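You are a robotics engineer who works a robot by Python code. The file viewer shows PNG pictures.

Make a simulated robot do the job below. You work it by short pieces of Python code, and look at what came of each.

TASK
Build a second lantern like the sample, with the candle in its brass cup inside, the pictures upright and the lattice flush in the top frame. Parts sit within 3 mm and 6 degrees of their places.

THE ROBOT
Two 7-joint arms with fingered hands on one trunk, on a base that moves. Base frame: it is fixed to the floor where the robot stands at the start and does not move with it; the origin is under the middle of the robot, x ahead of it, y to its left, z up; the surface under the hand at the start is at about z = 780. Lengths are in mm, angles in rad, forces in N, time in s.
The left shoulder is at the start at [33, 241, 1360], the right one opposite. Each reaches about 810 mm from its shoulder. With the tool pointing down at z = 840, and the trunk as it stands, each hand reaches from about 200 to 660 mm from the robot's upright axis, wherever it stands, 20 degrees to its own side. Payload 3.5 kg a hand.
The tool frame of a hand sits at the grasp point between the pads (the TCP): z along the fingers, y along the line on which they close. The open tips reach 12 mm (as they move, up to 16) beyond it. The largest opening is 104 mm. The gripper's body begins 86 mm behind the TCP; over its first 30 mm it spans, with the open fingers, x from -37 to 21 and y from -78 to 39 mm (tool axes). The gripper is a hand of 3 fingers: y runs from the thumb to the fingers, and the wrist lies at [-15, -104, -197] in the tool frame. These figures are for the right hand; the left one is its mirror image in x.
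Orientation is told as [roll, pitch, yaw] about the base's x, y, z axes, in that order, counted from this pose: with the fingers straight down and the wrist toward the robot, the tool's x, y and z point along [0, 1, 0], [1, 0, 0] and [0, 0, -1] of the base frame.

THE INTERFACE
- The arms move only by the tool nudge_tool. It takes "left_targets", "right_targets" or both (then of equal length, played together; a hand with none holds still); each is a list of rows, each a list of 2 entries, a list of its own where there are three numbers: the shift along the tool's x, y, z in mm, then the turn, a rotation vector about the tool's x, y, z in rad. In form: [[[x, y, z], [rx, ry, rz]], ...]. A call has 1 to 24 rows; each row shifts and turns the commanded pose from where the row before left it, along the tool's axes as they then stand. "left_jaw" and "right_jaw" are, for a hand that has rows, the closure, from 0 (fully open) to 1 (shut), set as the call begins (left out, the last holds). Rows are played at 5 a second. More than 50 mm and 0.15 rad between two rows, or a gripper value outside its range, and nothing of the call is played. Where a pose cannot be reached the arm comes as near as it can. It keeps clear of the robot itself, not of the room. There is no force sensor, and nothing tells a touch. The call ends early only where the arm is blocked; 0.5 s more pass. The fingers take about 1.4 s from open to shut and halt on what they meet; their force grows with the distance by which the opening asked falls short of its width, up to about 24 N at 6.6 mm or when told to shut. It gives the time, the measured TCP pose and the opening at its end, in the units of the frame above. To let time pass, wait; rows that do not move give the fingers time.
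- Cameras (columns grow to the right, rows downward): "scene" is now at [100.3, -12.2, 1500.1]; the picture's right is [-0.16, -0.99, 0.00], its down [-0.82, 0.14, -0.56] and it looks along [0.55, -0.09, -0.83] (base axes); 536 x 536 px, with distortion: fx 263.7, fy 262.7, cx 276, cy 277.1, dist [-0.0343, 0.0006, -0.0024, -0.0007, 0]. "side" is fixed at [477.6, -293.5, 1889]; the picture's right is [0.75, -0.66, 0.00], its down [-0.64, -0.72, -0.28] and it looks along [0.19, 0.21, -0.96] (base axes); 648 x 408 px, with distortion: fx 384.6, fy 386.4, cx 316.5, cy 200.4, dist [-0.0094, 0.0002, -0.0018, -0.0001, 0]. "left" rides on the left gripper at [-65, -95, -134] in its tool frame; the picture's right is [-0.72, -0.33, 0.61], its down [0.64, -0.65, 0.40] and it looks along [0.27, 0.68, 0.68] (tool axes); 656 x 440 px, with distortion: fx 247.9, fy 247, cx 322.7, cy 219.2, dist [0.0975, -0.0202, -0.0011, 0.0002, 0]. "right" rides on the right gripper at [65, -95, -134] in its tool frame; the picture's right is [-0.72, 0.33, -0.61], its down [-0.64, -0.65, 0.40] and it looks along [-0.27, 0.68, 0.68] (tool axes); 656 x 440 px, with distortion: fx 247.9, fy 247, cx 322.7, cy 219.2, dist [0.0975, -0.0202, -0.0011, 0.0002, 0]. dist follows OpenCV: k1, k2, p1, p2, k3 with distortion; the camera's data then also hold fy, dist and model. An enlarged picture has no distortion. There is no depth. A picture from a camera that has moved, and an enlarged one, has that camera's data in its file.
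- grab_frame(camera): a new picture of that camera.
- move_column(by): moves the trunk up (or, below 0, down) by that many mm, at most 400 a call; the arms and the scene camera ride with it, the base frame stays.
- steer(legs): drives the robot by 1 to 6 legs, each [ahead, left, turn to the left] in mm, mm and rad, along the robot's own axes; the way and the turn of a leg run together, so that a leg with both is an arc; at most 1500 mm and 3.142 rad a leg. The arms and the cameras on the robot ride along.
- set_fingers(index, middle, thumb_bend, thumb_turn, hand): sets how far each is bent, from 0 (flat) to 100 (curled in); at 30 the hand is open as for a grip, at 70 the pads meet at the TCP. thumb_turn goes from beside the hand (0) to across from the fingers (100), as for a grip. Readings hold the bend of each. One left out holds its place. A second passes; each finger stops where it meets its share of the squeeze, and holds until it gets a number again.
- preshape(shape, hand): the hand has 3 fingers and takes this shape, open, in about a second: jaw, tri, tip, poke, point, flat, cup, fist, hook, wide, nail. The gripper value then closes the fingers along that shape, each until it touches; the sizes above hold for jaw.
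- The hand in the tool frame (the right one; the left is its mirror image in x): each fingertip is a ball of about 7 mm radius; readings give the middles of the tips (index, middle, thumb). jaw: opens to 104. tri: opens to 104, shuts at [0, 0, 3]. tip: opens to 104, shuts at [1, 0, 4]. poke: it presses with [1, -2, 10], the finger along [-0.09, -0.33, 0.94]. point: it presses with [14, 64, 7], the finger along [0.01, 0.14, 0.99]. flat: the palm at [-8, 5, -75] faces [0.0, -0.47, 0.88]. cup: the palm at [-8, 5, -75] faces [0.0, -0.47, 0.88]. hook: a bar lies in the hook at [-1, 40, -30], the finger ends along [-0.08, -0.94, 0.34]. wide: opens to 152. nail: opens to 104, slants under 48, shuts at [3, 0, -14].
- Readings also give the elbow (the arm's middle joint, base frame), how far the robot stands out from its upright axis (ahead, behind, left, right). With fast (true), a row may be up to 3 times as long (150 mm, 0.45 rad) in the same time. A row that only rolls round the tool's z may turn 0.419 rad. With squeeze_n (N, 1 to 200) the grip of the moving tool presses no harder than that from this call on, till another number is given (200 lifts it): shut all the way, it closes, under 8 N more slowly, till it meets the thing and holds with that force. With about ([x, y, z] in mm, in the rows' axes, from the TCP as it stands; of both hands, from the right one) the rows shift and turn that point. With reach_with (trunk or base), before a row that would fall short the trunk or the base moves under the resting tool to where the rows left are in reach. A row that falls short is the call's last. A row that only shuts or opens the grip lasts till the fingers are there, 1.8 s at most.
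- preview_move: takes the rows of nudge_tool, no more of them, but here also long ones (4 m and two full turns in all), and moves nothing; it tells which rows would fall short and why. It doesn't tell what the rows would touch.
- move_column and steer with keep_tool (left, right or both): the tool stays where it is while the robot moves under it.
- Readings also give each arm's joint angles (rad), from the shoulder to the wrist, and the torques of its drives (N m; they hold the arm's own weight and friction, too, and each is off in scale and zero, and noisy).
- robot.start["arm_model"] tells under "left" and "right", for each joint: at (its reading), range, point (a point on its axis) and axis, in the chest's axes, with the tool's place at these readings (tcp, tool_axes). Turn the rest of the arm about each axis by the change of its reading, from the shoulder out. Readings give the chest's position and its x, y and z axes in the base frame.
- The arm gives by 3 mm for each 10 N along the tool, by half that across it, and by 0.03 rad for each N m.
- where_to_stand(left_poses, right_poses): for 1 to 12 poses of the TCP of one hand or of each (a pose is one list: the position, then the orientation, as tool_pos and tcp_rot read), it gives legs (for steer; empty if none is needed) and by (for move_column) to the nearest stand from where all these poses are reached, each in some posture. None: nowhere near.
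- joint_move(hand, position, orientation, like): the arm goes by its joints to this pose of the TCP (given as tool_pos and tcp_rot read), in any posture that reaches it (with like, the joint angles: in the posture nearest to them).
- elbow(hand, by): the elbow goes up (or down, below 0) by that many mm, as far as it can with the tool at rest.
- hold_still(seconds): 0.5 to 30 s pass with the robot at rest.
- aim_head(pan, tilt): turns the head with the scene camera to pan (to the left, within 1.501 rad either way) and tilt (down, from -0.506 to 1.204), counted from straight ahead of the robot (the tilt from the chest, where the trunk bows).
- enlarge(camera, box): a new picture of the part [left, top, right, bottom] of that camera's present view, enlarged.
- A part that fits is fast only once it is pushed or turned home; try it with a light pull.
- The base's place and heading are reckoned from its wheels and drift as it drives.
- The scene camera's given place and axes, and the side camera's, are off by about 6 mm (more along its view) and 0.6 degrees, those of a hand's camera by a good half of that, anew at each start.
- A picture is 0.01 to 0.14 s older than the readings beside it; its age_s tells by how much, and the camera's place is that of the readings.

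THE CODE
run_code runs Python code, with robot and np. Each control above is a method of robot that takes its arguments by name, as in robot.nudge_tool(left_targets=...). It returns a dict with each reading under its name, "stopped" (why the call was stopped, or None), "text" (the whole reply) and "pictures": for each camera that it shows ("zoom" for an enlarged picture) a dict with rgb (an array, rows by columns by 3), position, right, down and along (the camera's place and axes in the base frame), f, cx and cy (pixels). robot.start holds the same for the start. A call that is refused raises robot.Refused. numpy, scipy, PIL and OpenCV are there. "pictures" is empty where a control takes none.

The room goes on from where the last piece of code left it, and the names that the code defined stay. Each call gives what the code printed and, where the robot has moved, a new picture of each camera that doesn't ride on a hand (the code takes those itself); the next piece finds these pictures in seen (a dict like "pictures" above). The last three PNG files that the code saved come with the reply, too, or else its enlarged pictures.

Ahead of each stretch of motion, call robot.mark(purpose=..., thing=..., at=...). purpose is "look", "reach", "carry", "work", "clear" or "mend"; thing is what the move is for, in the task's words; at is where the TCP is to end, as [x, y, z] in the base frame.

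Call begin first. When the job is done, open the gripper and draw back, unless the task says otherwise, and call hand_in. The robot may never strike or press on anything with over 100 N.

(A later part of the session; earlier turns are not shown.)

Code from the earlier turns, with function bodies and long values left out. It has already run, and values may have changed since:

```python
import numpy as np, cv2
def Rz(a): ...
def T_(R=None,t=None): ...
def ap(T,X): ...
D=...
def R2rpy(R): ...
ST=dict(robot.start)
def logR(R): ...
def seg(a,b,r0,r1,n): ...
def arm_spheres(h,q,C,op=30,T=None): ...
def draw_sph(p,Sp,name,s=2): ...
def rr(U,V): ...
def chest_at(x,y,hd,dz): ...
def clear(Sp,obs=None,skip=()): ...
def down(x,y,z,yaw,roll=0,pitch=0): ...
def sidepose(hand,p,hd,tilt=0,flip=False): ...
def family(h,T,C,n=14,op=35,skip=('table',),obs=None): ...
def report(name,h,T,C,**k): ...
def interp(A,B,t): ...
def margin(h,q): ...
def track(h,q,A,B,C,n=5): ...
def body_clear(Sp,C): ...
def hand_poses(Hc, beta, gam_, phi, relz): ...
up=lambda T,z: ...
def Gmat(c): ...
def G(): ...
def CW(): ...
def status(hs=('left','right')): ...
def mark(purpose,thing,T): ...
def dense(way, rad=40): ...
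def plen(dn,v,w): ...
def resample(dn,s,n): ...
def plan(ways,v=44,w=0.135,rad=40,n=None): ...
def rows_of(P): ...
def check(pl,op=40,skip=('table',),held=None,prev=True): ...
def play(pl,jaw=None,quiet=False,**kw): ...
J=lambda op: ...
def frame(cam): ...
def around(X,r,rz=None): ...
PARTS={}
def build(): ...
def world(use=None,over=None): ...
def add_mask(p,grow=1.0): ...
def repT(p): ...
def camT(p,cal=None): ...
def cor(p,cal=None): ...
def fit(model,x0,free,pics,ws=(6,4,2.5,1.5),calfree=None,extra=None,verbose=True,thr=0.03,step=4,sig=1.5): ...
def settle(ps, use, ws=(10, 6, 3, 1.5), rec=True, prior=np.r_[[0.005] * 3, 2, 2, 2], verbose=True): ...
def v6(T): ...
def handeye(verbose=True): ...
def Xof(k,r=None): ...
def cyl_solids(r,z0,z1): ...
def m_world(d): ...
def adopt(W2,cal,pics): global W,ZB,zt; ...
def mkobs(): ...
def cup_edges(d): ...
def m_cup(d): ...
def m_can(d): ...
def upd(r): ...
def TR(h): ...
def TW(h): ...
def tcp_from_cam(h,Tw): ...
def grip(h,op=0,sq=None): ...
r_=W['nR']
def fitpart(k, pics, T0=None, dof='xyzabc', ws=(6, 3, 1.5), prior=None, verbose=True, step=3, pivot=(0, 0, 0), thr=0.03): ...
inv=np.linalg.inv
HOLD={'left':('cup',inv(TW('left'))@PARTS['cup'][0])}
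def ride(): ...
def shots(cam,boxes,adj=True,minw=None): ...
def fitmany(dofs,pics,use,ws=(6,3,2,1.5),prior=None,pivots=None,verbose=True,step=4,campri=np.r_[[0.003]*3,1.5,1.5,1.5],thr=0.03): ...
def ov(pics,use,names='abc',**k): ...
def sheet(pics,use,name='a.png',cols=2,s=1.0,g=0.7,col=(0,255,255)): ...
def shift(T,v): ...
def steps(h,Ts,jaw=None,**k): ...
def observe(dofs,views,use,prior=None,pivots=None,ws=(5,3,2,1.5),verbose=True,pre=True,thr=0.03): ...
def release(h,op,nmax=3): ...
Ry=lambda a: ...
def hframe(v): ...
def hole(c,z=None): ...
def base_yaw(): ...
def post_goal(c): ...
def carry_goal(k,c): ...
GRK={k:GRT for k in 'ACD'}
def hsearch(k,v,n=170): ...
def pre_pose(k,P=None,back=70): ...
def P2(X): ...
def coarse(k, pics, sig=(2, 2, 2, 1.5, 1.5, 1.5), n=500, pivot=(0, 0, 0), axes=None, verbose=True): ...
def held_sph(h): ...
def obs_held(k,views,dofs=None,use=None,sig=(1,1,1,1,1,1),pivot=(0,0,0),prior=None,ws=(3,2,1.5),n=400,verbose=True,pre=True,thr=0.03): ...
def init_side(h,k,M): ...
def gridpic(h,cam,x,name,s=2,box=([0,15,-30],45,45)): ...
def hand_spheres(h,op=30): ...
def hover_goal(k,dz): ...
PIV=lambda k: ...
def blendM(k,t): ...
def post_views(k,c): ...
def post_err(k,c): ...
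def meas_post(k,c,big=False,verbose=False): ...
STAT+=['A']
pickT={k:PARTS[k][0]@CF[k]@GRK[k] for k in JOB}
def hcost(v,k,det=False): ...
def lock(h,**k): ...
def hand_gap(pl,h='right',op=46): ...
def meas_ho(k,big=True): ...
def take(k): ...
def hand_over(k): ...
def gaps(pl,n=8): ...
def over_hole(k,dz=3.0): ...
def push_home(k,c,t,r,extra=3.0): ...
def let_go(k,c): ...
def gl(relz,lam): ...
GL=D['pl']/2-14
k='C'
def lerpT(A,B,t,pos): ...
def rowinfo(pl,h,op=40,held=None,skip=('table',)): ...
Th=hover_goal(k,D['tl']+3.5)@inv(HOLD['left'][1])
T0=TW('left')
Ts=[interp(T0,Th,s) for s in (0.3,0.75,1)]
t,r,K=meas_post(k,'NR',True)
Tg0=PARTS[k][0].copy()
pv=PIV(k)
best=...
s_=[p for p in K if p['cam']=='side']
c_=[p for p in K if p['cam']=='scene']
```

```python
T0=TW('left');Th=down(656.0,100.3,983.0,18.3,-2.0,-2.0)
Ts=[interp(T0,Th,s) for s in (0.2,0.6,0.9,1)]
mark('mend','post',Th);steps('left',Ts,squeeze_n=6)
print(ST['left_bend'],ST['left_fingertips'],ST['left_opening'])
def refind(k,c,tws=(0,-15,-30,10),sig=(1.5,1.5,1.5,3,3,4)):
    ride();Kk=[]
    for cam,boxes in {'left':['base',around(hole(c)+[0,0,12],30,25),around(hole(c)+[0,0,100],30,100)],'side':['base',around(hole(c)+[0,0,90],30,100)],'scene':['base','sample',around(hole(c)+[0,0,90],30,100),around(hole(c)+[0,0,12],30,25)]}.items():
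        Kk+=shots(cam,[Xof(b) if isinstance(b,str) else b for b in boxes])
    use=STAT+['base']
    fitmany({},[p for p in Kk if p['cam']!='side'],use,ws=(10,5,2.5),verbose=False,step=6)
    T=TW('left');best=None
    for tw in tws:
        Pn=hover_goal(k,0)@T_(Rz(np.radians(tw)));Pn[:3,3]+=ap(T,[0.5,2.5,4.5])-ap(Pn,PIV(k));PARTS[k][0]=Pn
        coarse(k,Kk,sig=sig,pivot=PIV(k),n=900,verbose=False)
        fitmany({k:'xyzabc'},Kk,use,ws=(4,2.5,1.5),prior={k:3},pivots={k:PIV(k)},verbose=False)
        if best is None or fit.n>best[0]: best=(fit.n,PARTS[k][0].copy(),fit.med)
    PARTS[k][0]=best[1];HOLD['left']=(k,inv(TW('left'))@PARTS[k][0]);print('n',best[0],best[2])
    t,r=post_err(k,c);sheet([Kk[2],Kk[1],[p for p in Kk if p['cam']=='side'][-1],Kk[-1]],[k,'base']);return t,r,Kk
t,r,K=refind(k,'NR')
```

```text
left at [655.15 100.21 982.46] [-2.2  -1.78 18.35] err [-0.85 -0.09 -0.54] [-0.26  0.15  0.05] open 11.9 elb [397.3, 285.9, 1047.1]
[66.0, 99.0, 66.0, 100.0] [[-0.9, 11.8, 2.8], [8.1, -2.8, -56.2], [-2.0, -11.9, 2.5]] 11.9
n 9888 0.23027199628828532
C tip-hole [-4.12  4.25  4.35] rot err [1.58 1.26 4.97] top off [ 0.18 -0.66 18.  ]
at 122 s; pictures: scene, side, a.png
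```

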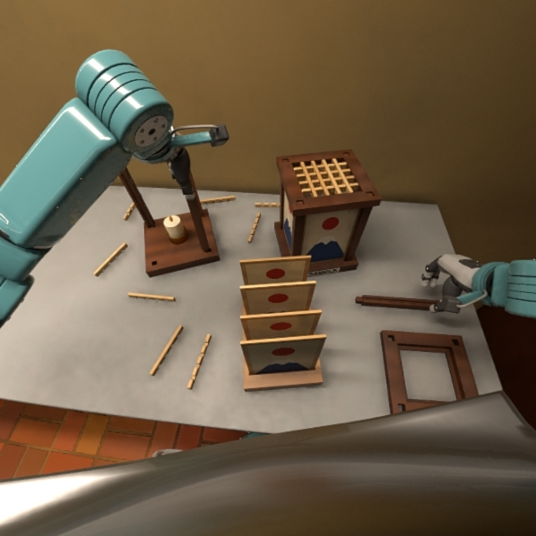

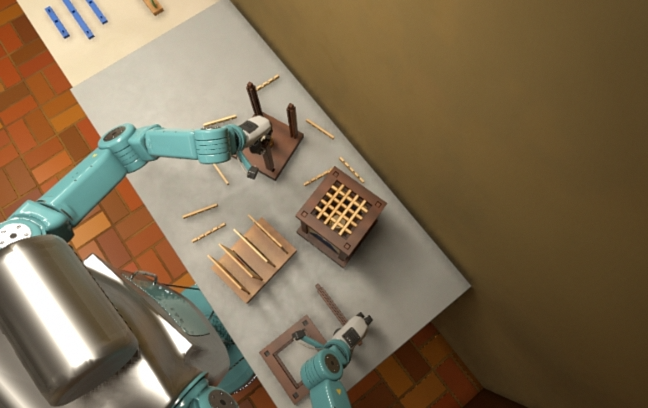

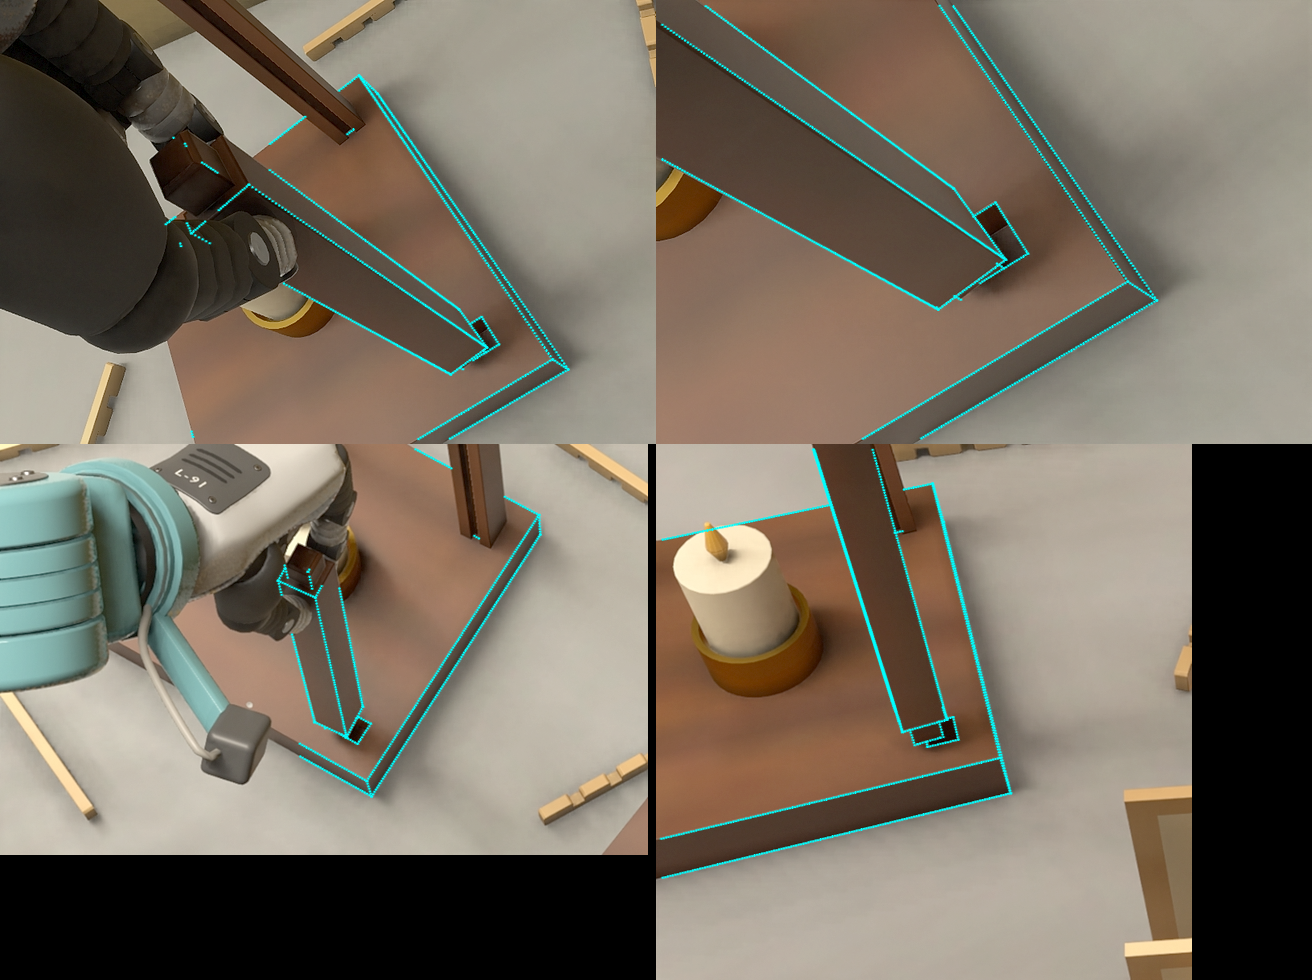

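```python
T0=TW('left');Th=hover_goal(k,D['tl']+3.0)@inv(HOLD['left'][1]);print(Th[:3,3],np.degrees(R2rpy(Th[:3,:3])))
Ts=[interp(T0,Th,s) for s in (0.3,0.75,1)]
mark('carry','post',Th);steps('left',Ts)
print(ST['left_bend'],ST['left_fingertips'],ST['left_opening'])
t,r,K=refind(k,'NR',tws=(0,-10))
```

```text
[654.81 101.34 981.6 ] [-4.13 -2.64 13.55]
left at [655.95 100.71 980.46] [-3.58 -2.7  13.89] err [ 1.14 -0.63 -1.15] [0.55 0.07 0.36] open 11.9 elb [388.9, 295.9, 1042.5]
[66.0, 98.0, 66.0, 100.0] [[-0.9, 11.8, 2.8], [7.6, -2.4, -54.5], [-2.0, -11.9, 2.5]] 11.9
n 9645 0.21530608077025254
C tip-hole [ 0.82 -0.92  2.14] rot err [-0.26 -0.17  1.33] top off [ 0.27 -0.08 15.9 ]
at 123 s; pictures: scene, side, a.png
```

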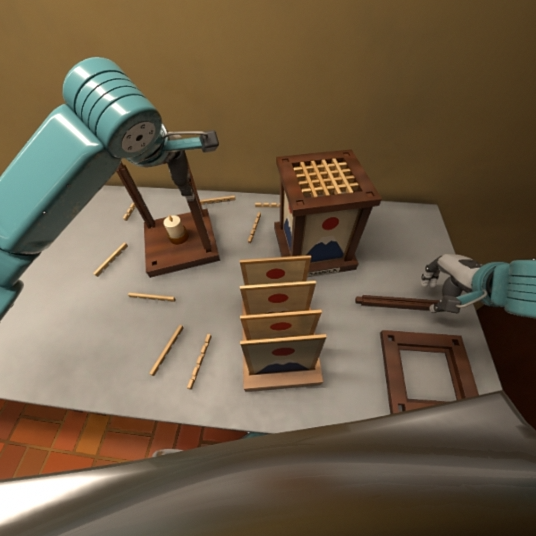

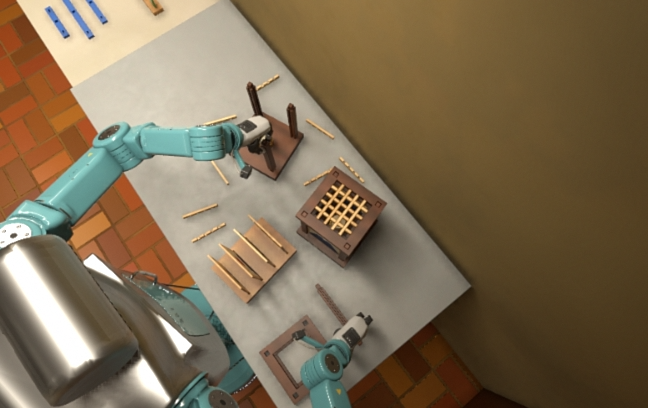

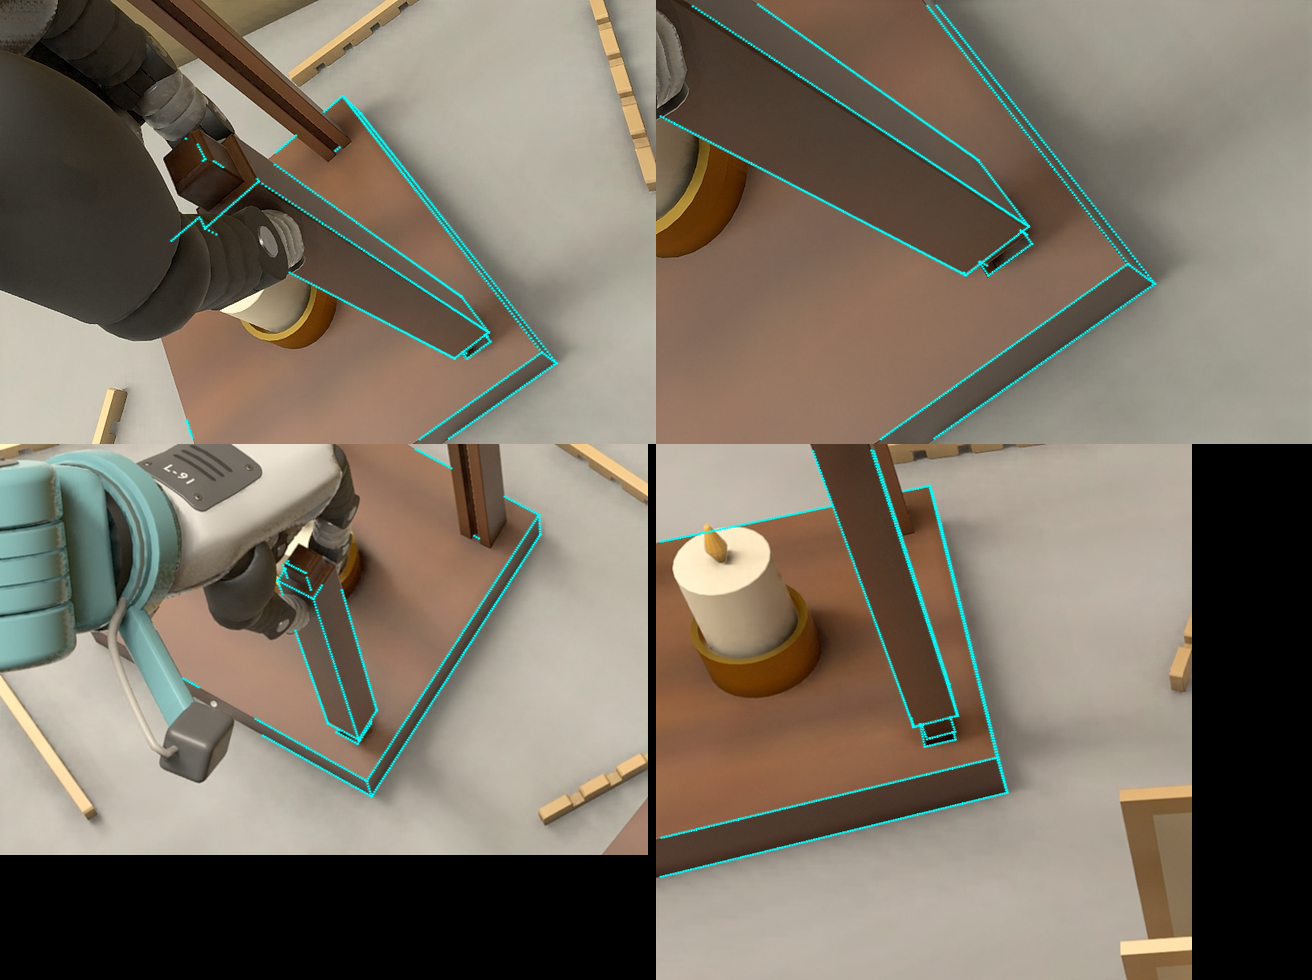

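```python
push_home(k,'NR',t,r,extra=2.5)
print(ST['left_bend'],ST['left_fingertips'],ST['left_opening'])
```

```text
left at [656.45 100.7  968.46] [-3.98 -2.93 12.34] err [ 1.47 -0.5   5.68] [-0.45 -0.49 -0.29] open 12.3 elb [383.5, 297.6, 1036.2]
torque [-5.59 -0.05 -3.64 -2.14  1.03 -0.97 -0.12]
C tip-hole [  2.99  -1.9  -10.54] rot err [-0.45 -0.49 -0.29] top off [ 1.4  -0.45  3.2 ]
[67.0, 100.0, 66.0, 100.0] [[-0.5, 11.0, 3.2], [7.7, -3.8, -56.6], [0.0, -13.0, 3.3]] 12.3
at 125 s; pictures: scene, side
```

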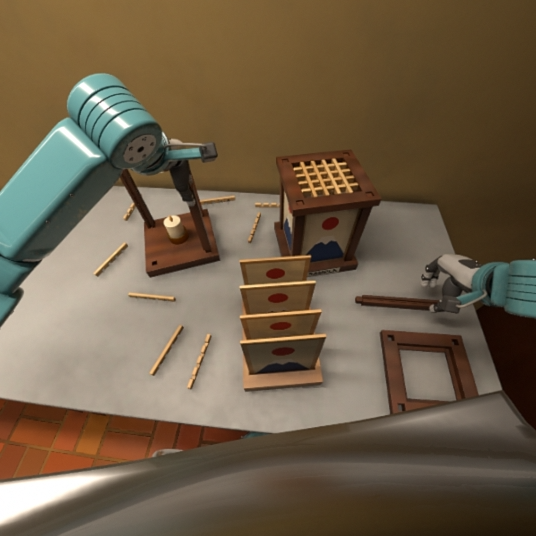

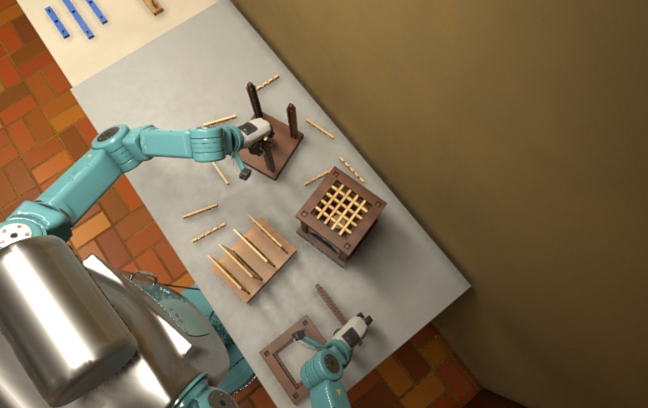

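```python
def find_seated(k,c,zs=(0,3,7,13.8)):
    Kk=[]
    for cam,boxes in {'left':['base',around(hole(c)+[0,0,12],20,20),around(hole(c)+[0,0,100],20,100)],'side':['base',around(hole(c)+[0,0,90],20,100),around(hole(c)+[0,0,12],20,20)],'scene':['base','sample',around(hole(c)+[0,0,90],20,100),around(hole(c)+[0,0,12],20,20)]}.items():
        Kk+=shots(cam,[Xof(b) if isinstance(b,str) else b for b in boxes])
    use=STAT+['base']
    fitmany({},[p for p in Kk if p['cam']!='side'],use,ws=(10,5,2.5),verbose=False,step=6);best=None
    for z in zs:
        PARTS[k][0]=hover_goal(k,z)
        coarse(k,Kk,sig=(1,1,1,1,1,3),pivot=(0,0,-85),n=500,verbose=False)
        fitmany({k:'xyzabc'},Kk,use,ws=(4,2.5,1.5),prior={k:3},pivots={k:(0,0,-85)},verbose=False);print(z,fit.n,end=' ');post_err(k,c)
        if best is None or fit.n>best[0]: best=(fit.n,PARTS[k][0].copy(),fit.med)
    PARTS[k][0]=best[1]
    if 'left' in HOLD: HOLD['left']=(k,inv(TW('left'))@PARTS[k][0])
    t,r=post_err(k,c);sheet([Kk[2],Kk[1],[p for p in Kk if p['cam']=='side'][-1],Kk[-1]],None,g=0.55);return t,r,Kk
t,r,K=find_seated(k,'NR')
```

```text
0 8995 C tip-hole [ -1.47   0.84 -12.75] rot err [ 0.67  0.08 -4.07] top off [-1.31 -1.32  0.99]
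3 9031 C tip-hole [-1.35  0.9  -9.63] rot err [ 0.72  0.01 -4.05] top off [-1.4  -1.44  4.11]
7 9172 C tip-hole [-1.58  0.65 -2.64] rot err [ 0.6   0.19 -4.12] top off [-1.04 -1.3  11.11]
13.8 9262 C tip-hole [-2.31  0.09 -0.03] rot err [ 0.27  0.67 -4.14] top off [-0.2  -0.85 13.71]
C tip-hole [-2.31  0.09 -0.03] rot err [ 0.27  0.67 -4.14] top off [-0.2  -0.85 13.71]
at 125 s; pictures: a.png
```

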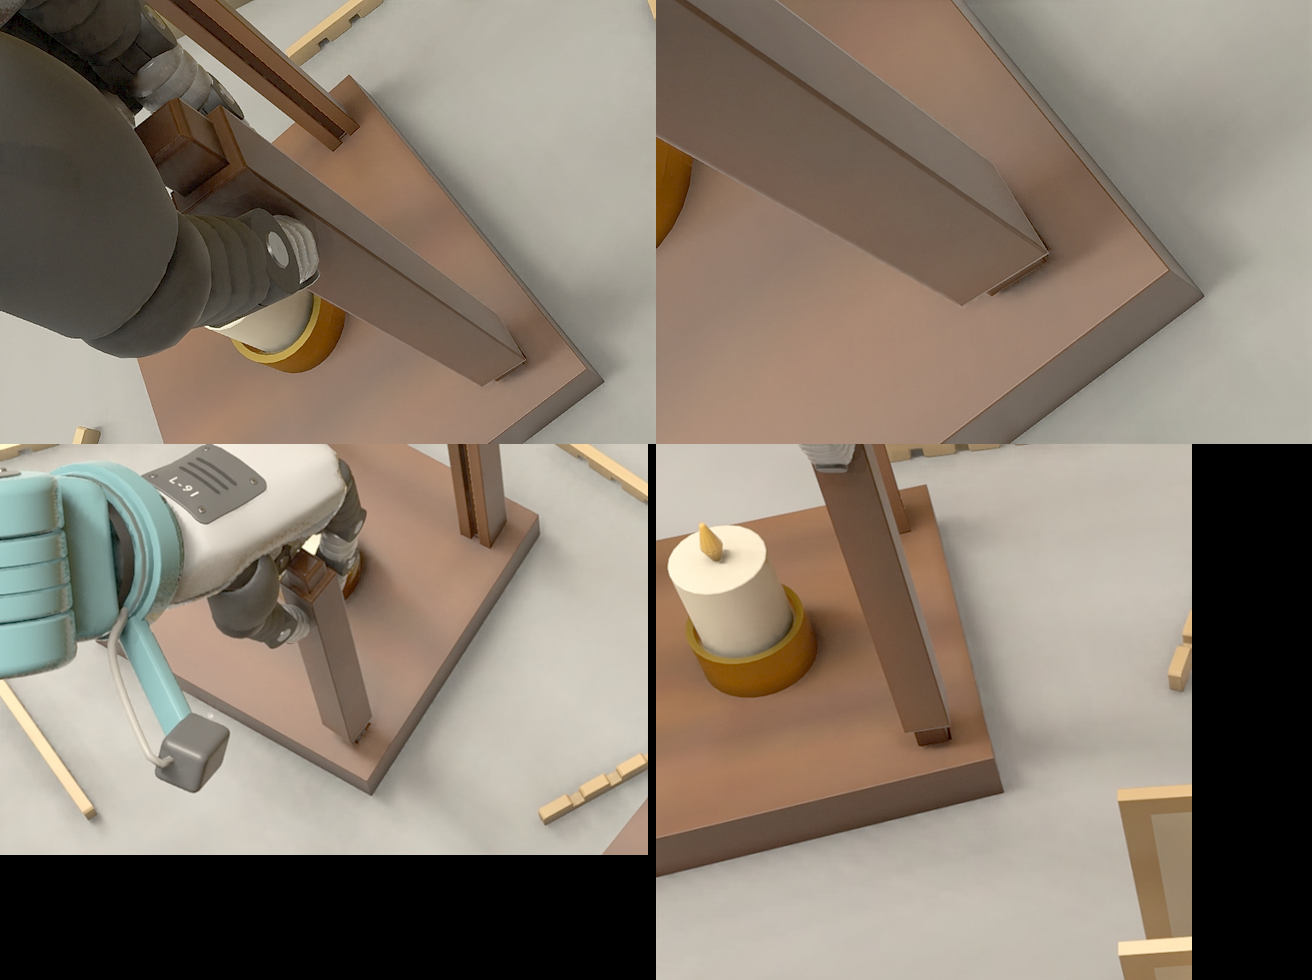

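```python
T0=TW('left');print(T0[:3,3],TR('left')[:3,3])
T1=shift(T0,[0,0,6]);T2=T_(Rz(np.radians(2.0))@T0[:3,:3],T0[:3,3]+[1.2,0,8.5])
mark('mend','post',T2);steps('left',[shift(T0,[0,0,3]),T1,T2])
t,r,K=meas_post(k,'NR',True)
```

```text
[656.1  100.8  969.25] [656.45 100.7  968.46]
left at [657.65  97.7  971.76] [-3.75 -2.64 14.17] err [ 0.35 -3.1  -5.99] [ 0.12  0.4  -0.12] open 11.9 elb [387.6, 297.4, 1039.5]
fit med 0.20 n 8597 [[-1.2, 11.3, 3.8], [7.7, -2.3, -58.9], [0.0, -13.0, 3.3]]
C tip-hole [-8.23 14.64  2.37] rot err [ 5.51  3.08 -1.42] top off [ 1.47 -3.23 15.01]
at 126 s; pictures: scene, side, a.png
```

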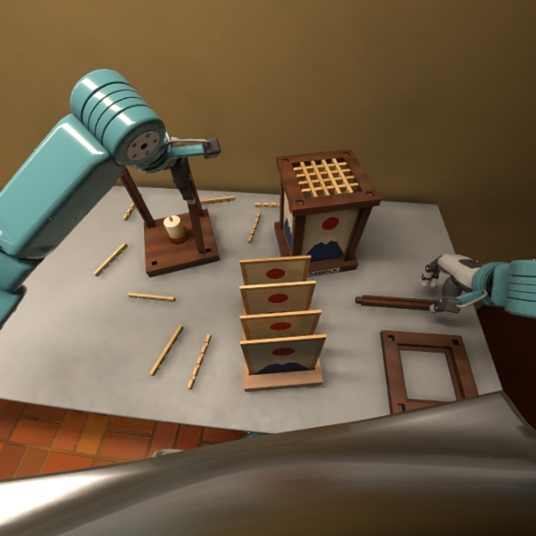

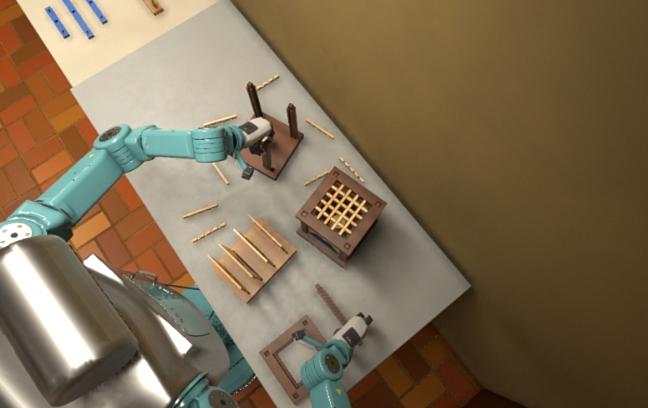

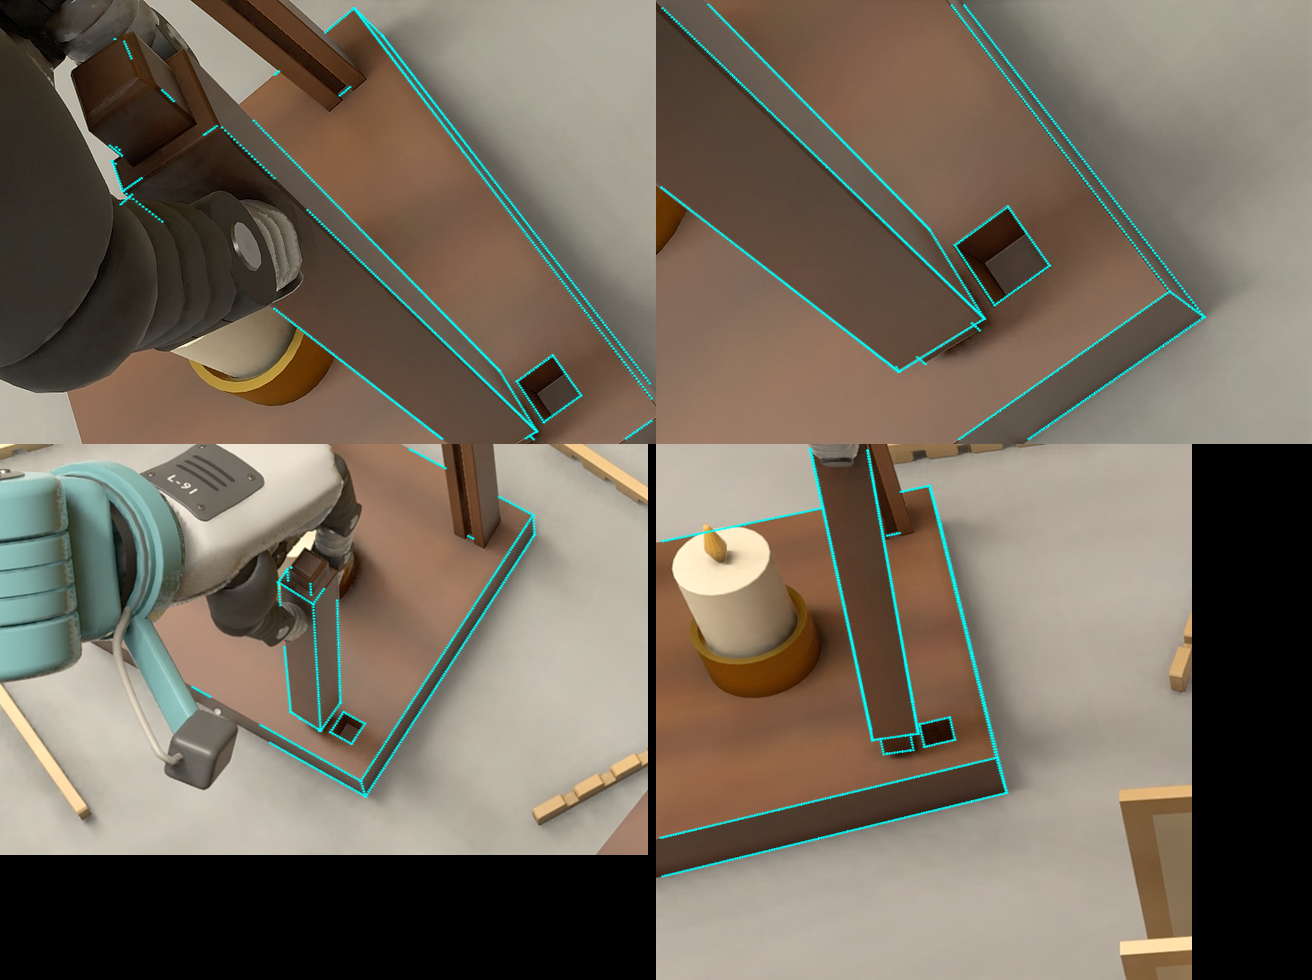

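```python
T0=TW('left');Th=hover_goal(k,D['tl']+3.0)@inv(HOLD['left'][1]);print(Th[:3,3],np.degrees(R2rpy(Th[:3,:3])))
Ts=[shift(interp(T0,Th,s),[0,0,dz]) for s,dz in ((0.15,1),(0.5,1.2),(0.85,0.8),(1,0))]
mark('mend','post',Th);steps('left',Ts)
print(ST['left_bend'],ST['left_fingertips'],ST['left_opening'])
t,r,K=meas_post(k,'NR',True)
```

```text
[656.31 102.01 972.75] [-10.05  -4.45  15.91]
left at [657.56 101.9  973.36] [-9.71 -4.36 16.29] err [ 1.25 -0.11  0.61] [0.31 0.18 0.41] open 11.9 elb [374.0, 306.9, 1028.7]
[67.0, 100.0, 66.0, 100.0] [[-1.2, 11.3, 3.8], [7.7, -2.3, -58.9], [0.0, -13.0, 3.3]] 11.9
fit med 0.22 n 8501 [[-1.2, 11.3, 3.8], [7.7, -2.3, -58.9], [0.0, -13.0, 3.3]]
C tip-hole [-0.99  2.25  3.97] rot err [0.53 0.42 0.3 ] top off [ 0.35  0.55 17.71]
at 127 s; pictures: scene, side, a.png
```

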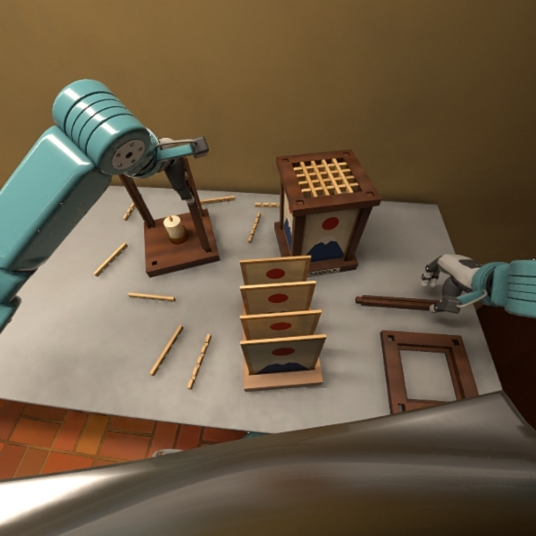

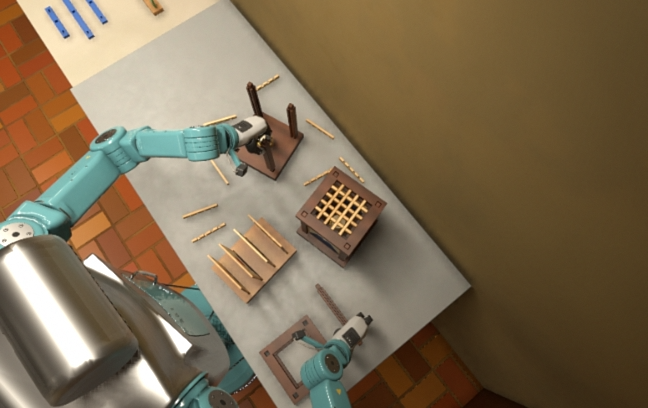

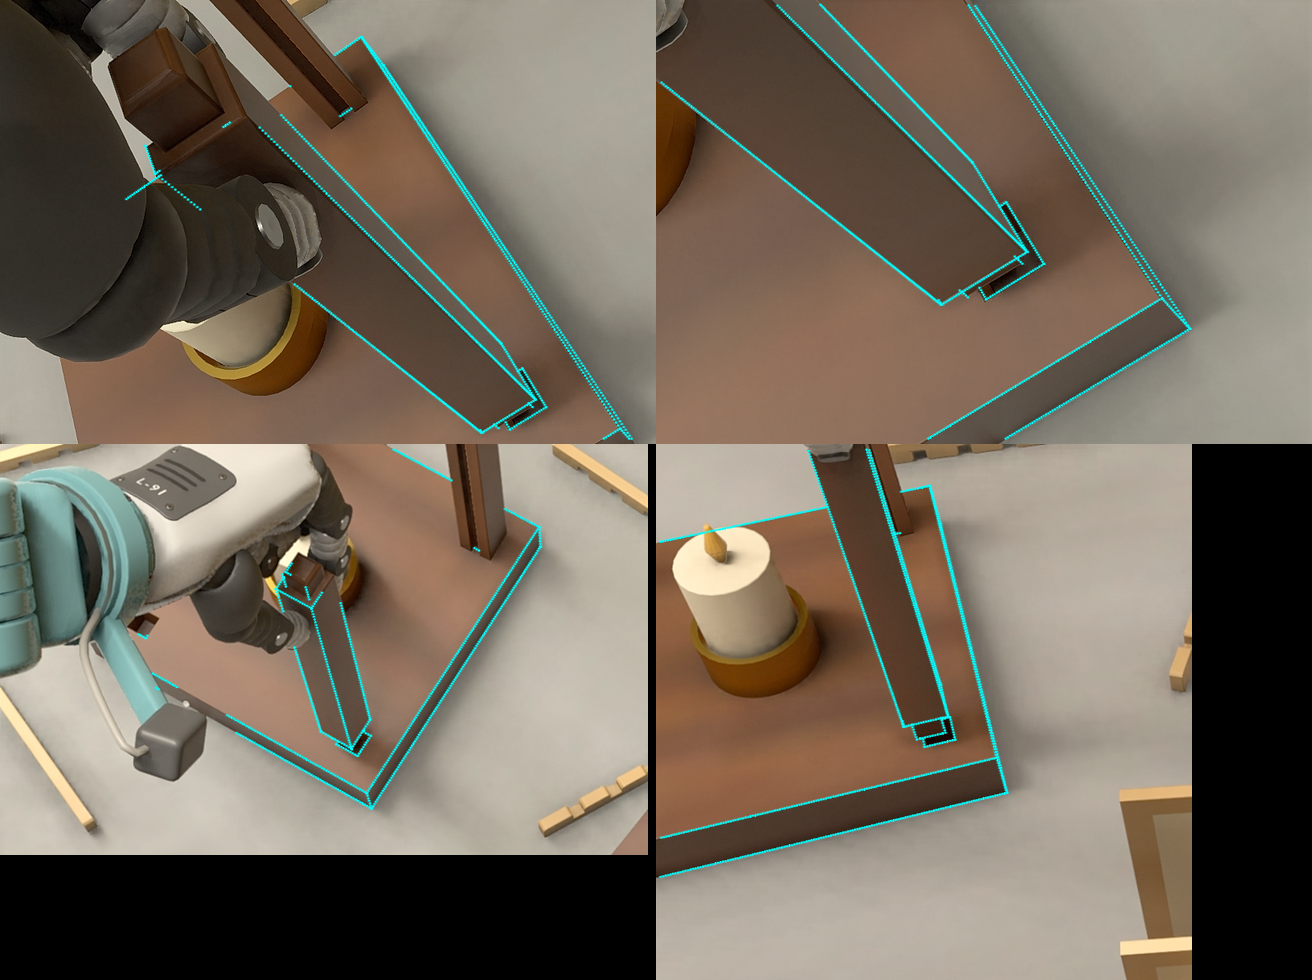

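```python
def nudge_to(h,v,n=2,purpose='carry',thing='post'):
    T0=TW(h);T1=shift(T0,v);mark(purpose,thing,T1);steps(h,[interp(T0,T1,s) for s in np.linspace(0,1,n+1)[1:]])
nudge_to('left',[-t[0],-t[1],-(t[2]-1.3)])
t,r,K=meas_post(k,'NR')
```

```text
left at [657.05  99.4  969.66] [-9.65 -4.36 16.29] err [-0.32 -0.94 -1.35] [ 0.16 -0.03  0.03] open 11.7 elb [376.8, 305.2, 1027.2]
fit med 0.21 n 8268 [[-1.6, 11.8, 4.7], [7.9, -2.3, -59.4], [0.0, -13.0, 3.3]]
C tip-hole [ 0.86  0.21 -0.05] rot err [0.56 0.25 0.75] top off [ 1.69 -1.6  13.7 ]
at 128 s; pictures: scene, side, a.png
```

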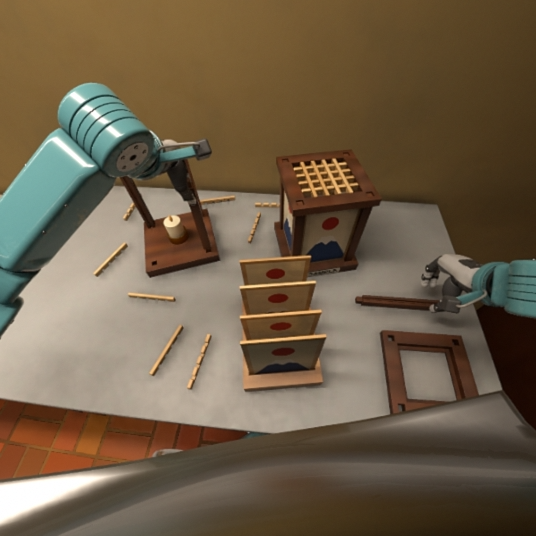

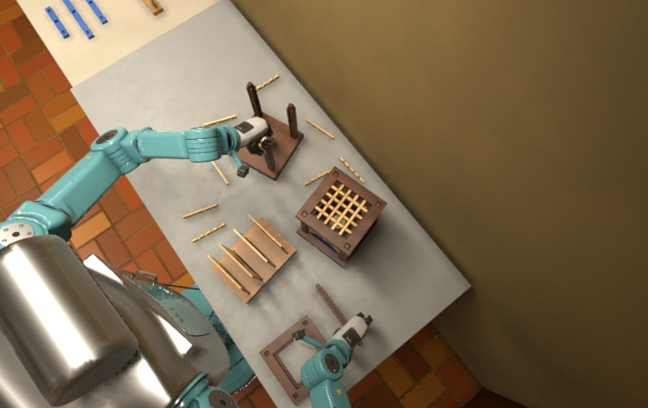

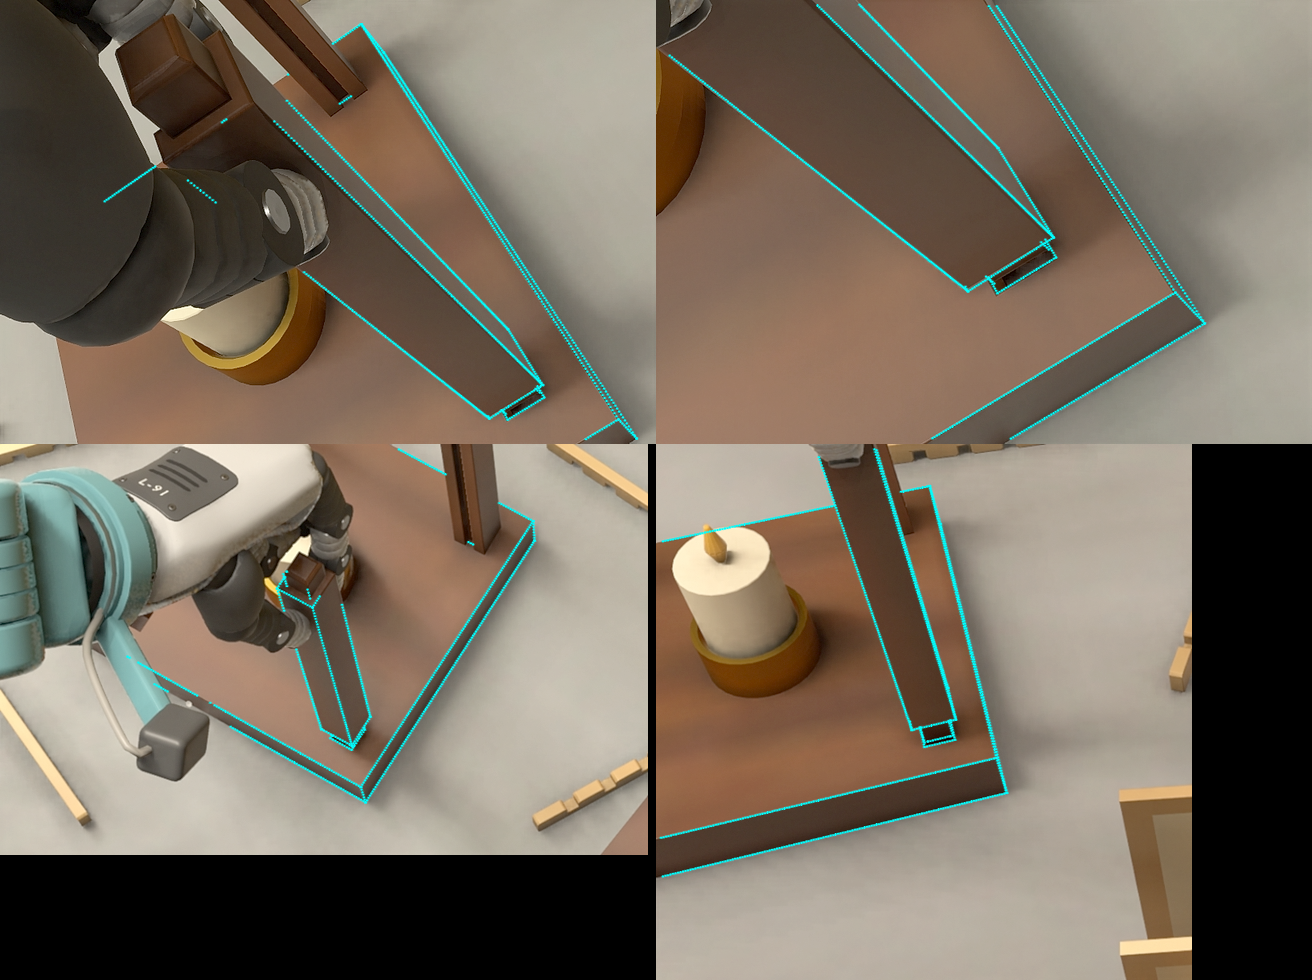

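```python
def seat(k,c,t,extra=2.0):
    T=TW('left');tq0=np.array(ST['left_joint torques']);h=t[2];Tb=hover_goal(k,0)@inv(HOLD['left'][1]);Tb=T_(T[:3,:3],Tb[:3,3]*0+ap(T,[0,0,0])+(hover_goal(k,0)@T_(t=PIV(k)))[:3,3]-ap(PARTS[k][0],PIV(k)))
    Ts=[shift(T,[0,0,-h-1.5]),shift(T,[0,0,-h-4]),shift(Tb,[0,0,5]),shift(Tb,[0,0,0.5]),shift(Tb,[0,0,-extra])]
    mark('work','post',Tb);steps('left',Ts);print('torque',np.array(ST['left_joint torques'])-tq0)
seat(k,'NR',t)
t,r,K=find_seated(k,'NR',zs=(0,13.8))
```

```text
left at [655.06 101.4  956.16] [-9.71 -4.36 16.29] err [-0.87 -0.43  1.54] [ 0.06 -0.03  0.  ] open 11.7 elb [368.2, 311.1, 1017.6]
torque [-1.42  0.92 -0.59 -0.43  0.17 -0.17 -0.06]
0 9207 C tip-hole [ -0.87   0.   -13.36] rot err [-0.15  0.15  0.26] top off [-0.38  0.49  0.4 ]
13.8 9311 C tip-hole [-0.76  0.11 -3.57] rot err [-0.1  0.1  0.3] top off [-0.45  0.45 10.19]
C tip-hole [-0.76  0.11 -3.57] rot err [-0.1  0.1  0.3] top off [-0.45  0.45 10.19]
at 129 s; pictures: scene, side, a.png
```

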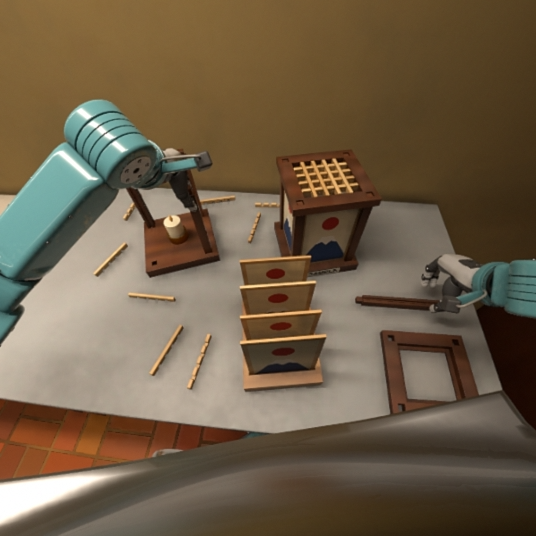

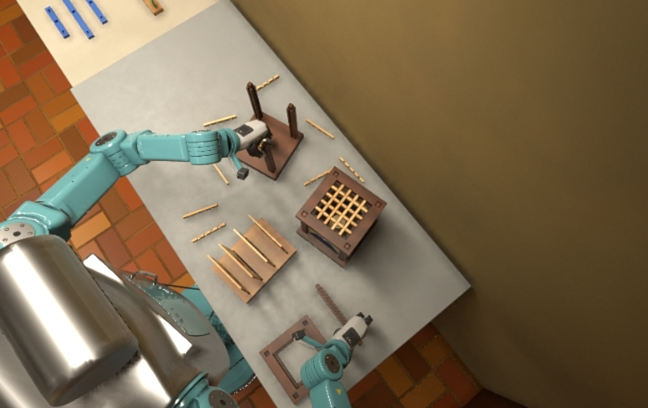

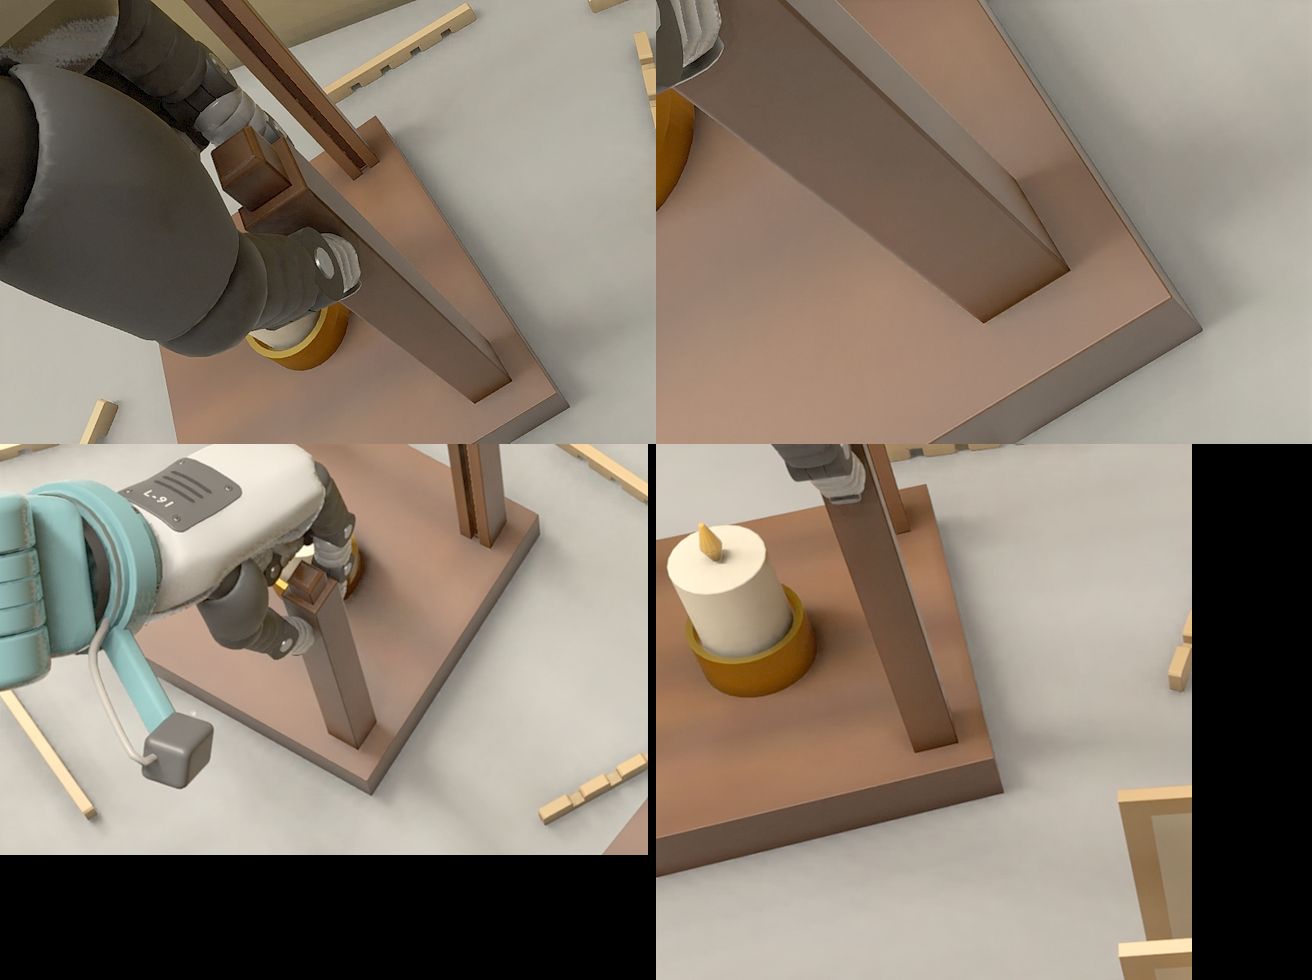

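```python
HOLD.pop('left',None);PARTS['C'][0]=hover_goal('C',0)
let_go('C','NR')
k='B'
K=observe({'B':'xyc'},{'right':['B','frame','sample'],'side':['B','frame'],'scene':['B','frame','sample']},STAT+['base','frame'],prior={'B':2})
print(PARTS['B'][0][:3,3],(inv(TW('right'))@PARTS['B'][0])[:3]);print((PARTS['B'][0]@GRK['B'])[:3],pickT['B'][:3])
sheet([K[0],[p for p in K if p['cam']=='side'][0]],['B','frame'])
```

```text
left opening 52.2 tries 1 t 130.9
C tip-hole [ -0.08   0.73 -13.76] rot err [ 0.13 -0.22  2.79] top off [-0.77  0.3  -0.  ]
  ri:706/708(0.56) ri:926/933(0.27) ri:848/856(0.36) si:679/682(0.50) si:640/642(0.32) sc:968/969(0.28) sc:985/1328(0.15) sc:1237/1256(0.16)
  B.x=0.04(0.03)  B.y=-0.24(0.08)  B.c=-0.02(0.03)
   right adj [-0.   -0.08  0.05] [ 0.88 -0.19  0.54] sd 0.17
   scene adj [-0.02  0.03 -0.01] [-0.31 -0.14  0.3 ] sd 0.22
[ 523.55 -337.98  787.87] [[ 0.    0.    1.   43.39]
 [-0.    1.   -0.    0.98]
 [-1.   -0.    0.   46.58]]
[[   0.08    1.      0.    520.06]
 [   1.     -0.08    0.   -379.83]
 [   0.      0.     -1.    793.24]] [[   0.08    1.      0.    520.04]
 [   1.     -0.08    0.   -379.6 ]
 [   0.      0.     -1.    793.24]]
at 131 s; pictures: scene, side, a.png
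```

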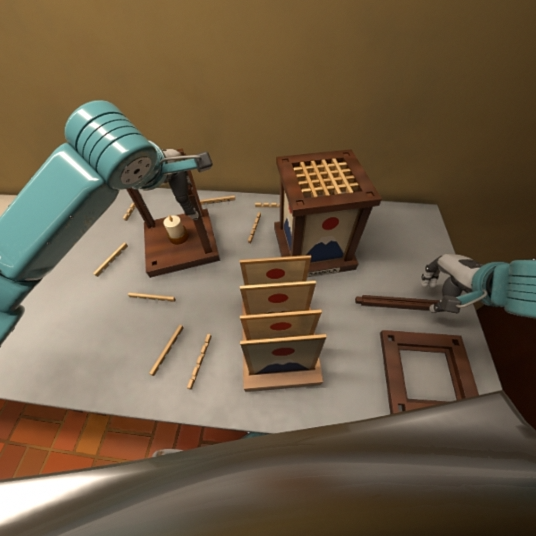

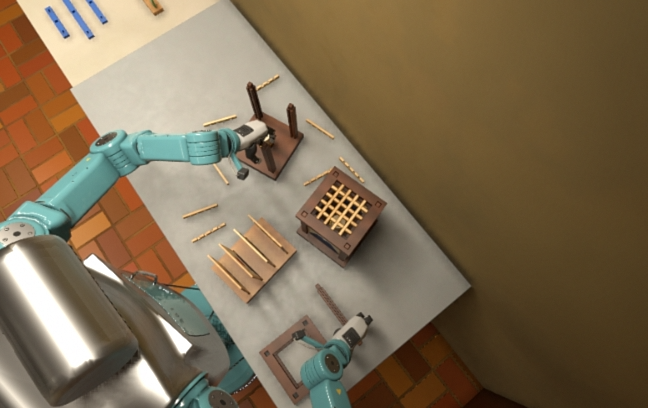

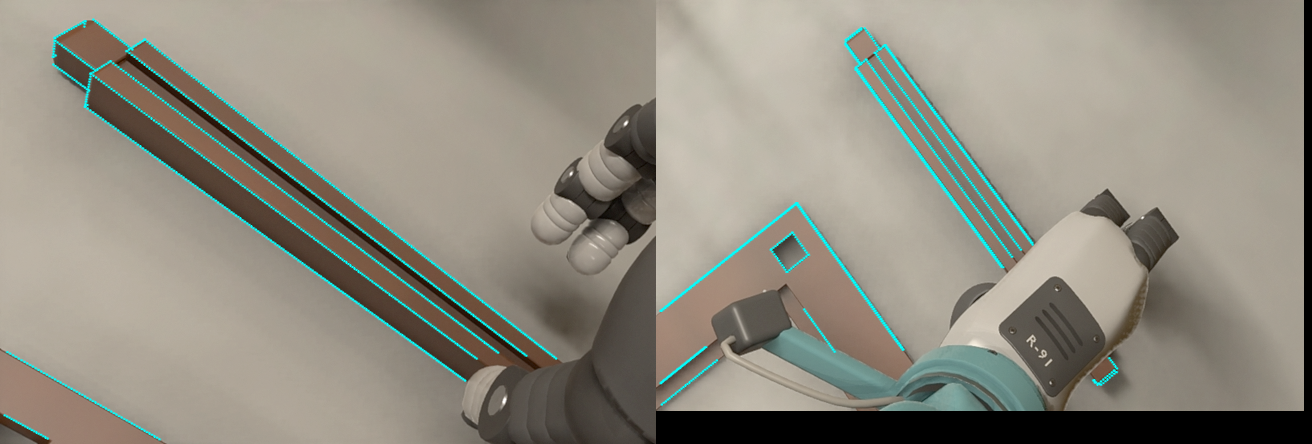

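```python
pickT['B']=PARTS['B'][0]@GRK['B']
Tl=TW('left');Pp=pre_pose('B');print(Pp[:3,3],np.degrees(R2rpy(Pp[:3,:3])))
pl=plan({'left':[shift(Tl,[0,0,50]),lerpT(Tl,Pp,0.1,Tl[:3,3]+[-8,-8,90])],'right':[pickT['B']]},v=30,rad=15)
check(pl,op=48)
mark('reach','post',pickT['B']);play(pl)
K=observe({},{'right':['B','frame','sample']},STAT+['base','frame','B'],verbose=False)
print((inv(TW('right'))@PARTS['B'][0])[:3],TW('right')[:3,3])
```

```text
[ 599.71   22.18 1282.63] [-11.27 -31.38 -17.25]
left 4 rows; clear (12.5, 'postNR', 15, 0) held - ikerr 0.0 margin 0.27 elbow z 1031 [ 1.35  0.41 -0.87  1.91  0.65 -1.73  1.13]
right 4 rows; clear (26.5, 'frame', 31, 3) held - ikerr 0.0 margin 0.07 elbow z 1129 [ 0.42  1.53 -1.    2.38  0.22 -1.01  1.6 ]
every row is in reach
left at [ 646.52   91.66 1043.96] [-10.34  -6.82  12.74] err [-0.56 -2.56 -1.54] [ 0.34  0.13 -0.27] open 49.9 elb [390.3, 304.0, 1060.5]
right at [ 519.81 -377.9   793.12] [ 0.26 -0.18 -4.79] err [-0.26  1.93 -0.12] [ 0.25 -0.2  -0.02] open 43.8 elb [296.8, -601.2, 1125.6]
[[ 0.    0.    1.   40.7 ]
 [ 0.01  1.   -0.    0.44]
 [-1.    0.01  0.    3.52]] [ 519.61 -378.5   791.3 ]
at 133 s; pictures: scene, side, 981_zoom.png, 982_zoom.png, 983_zoom.png
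```

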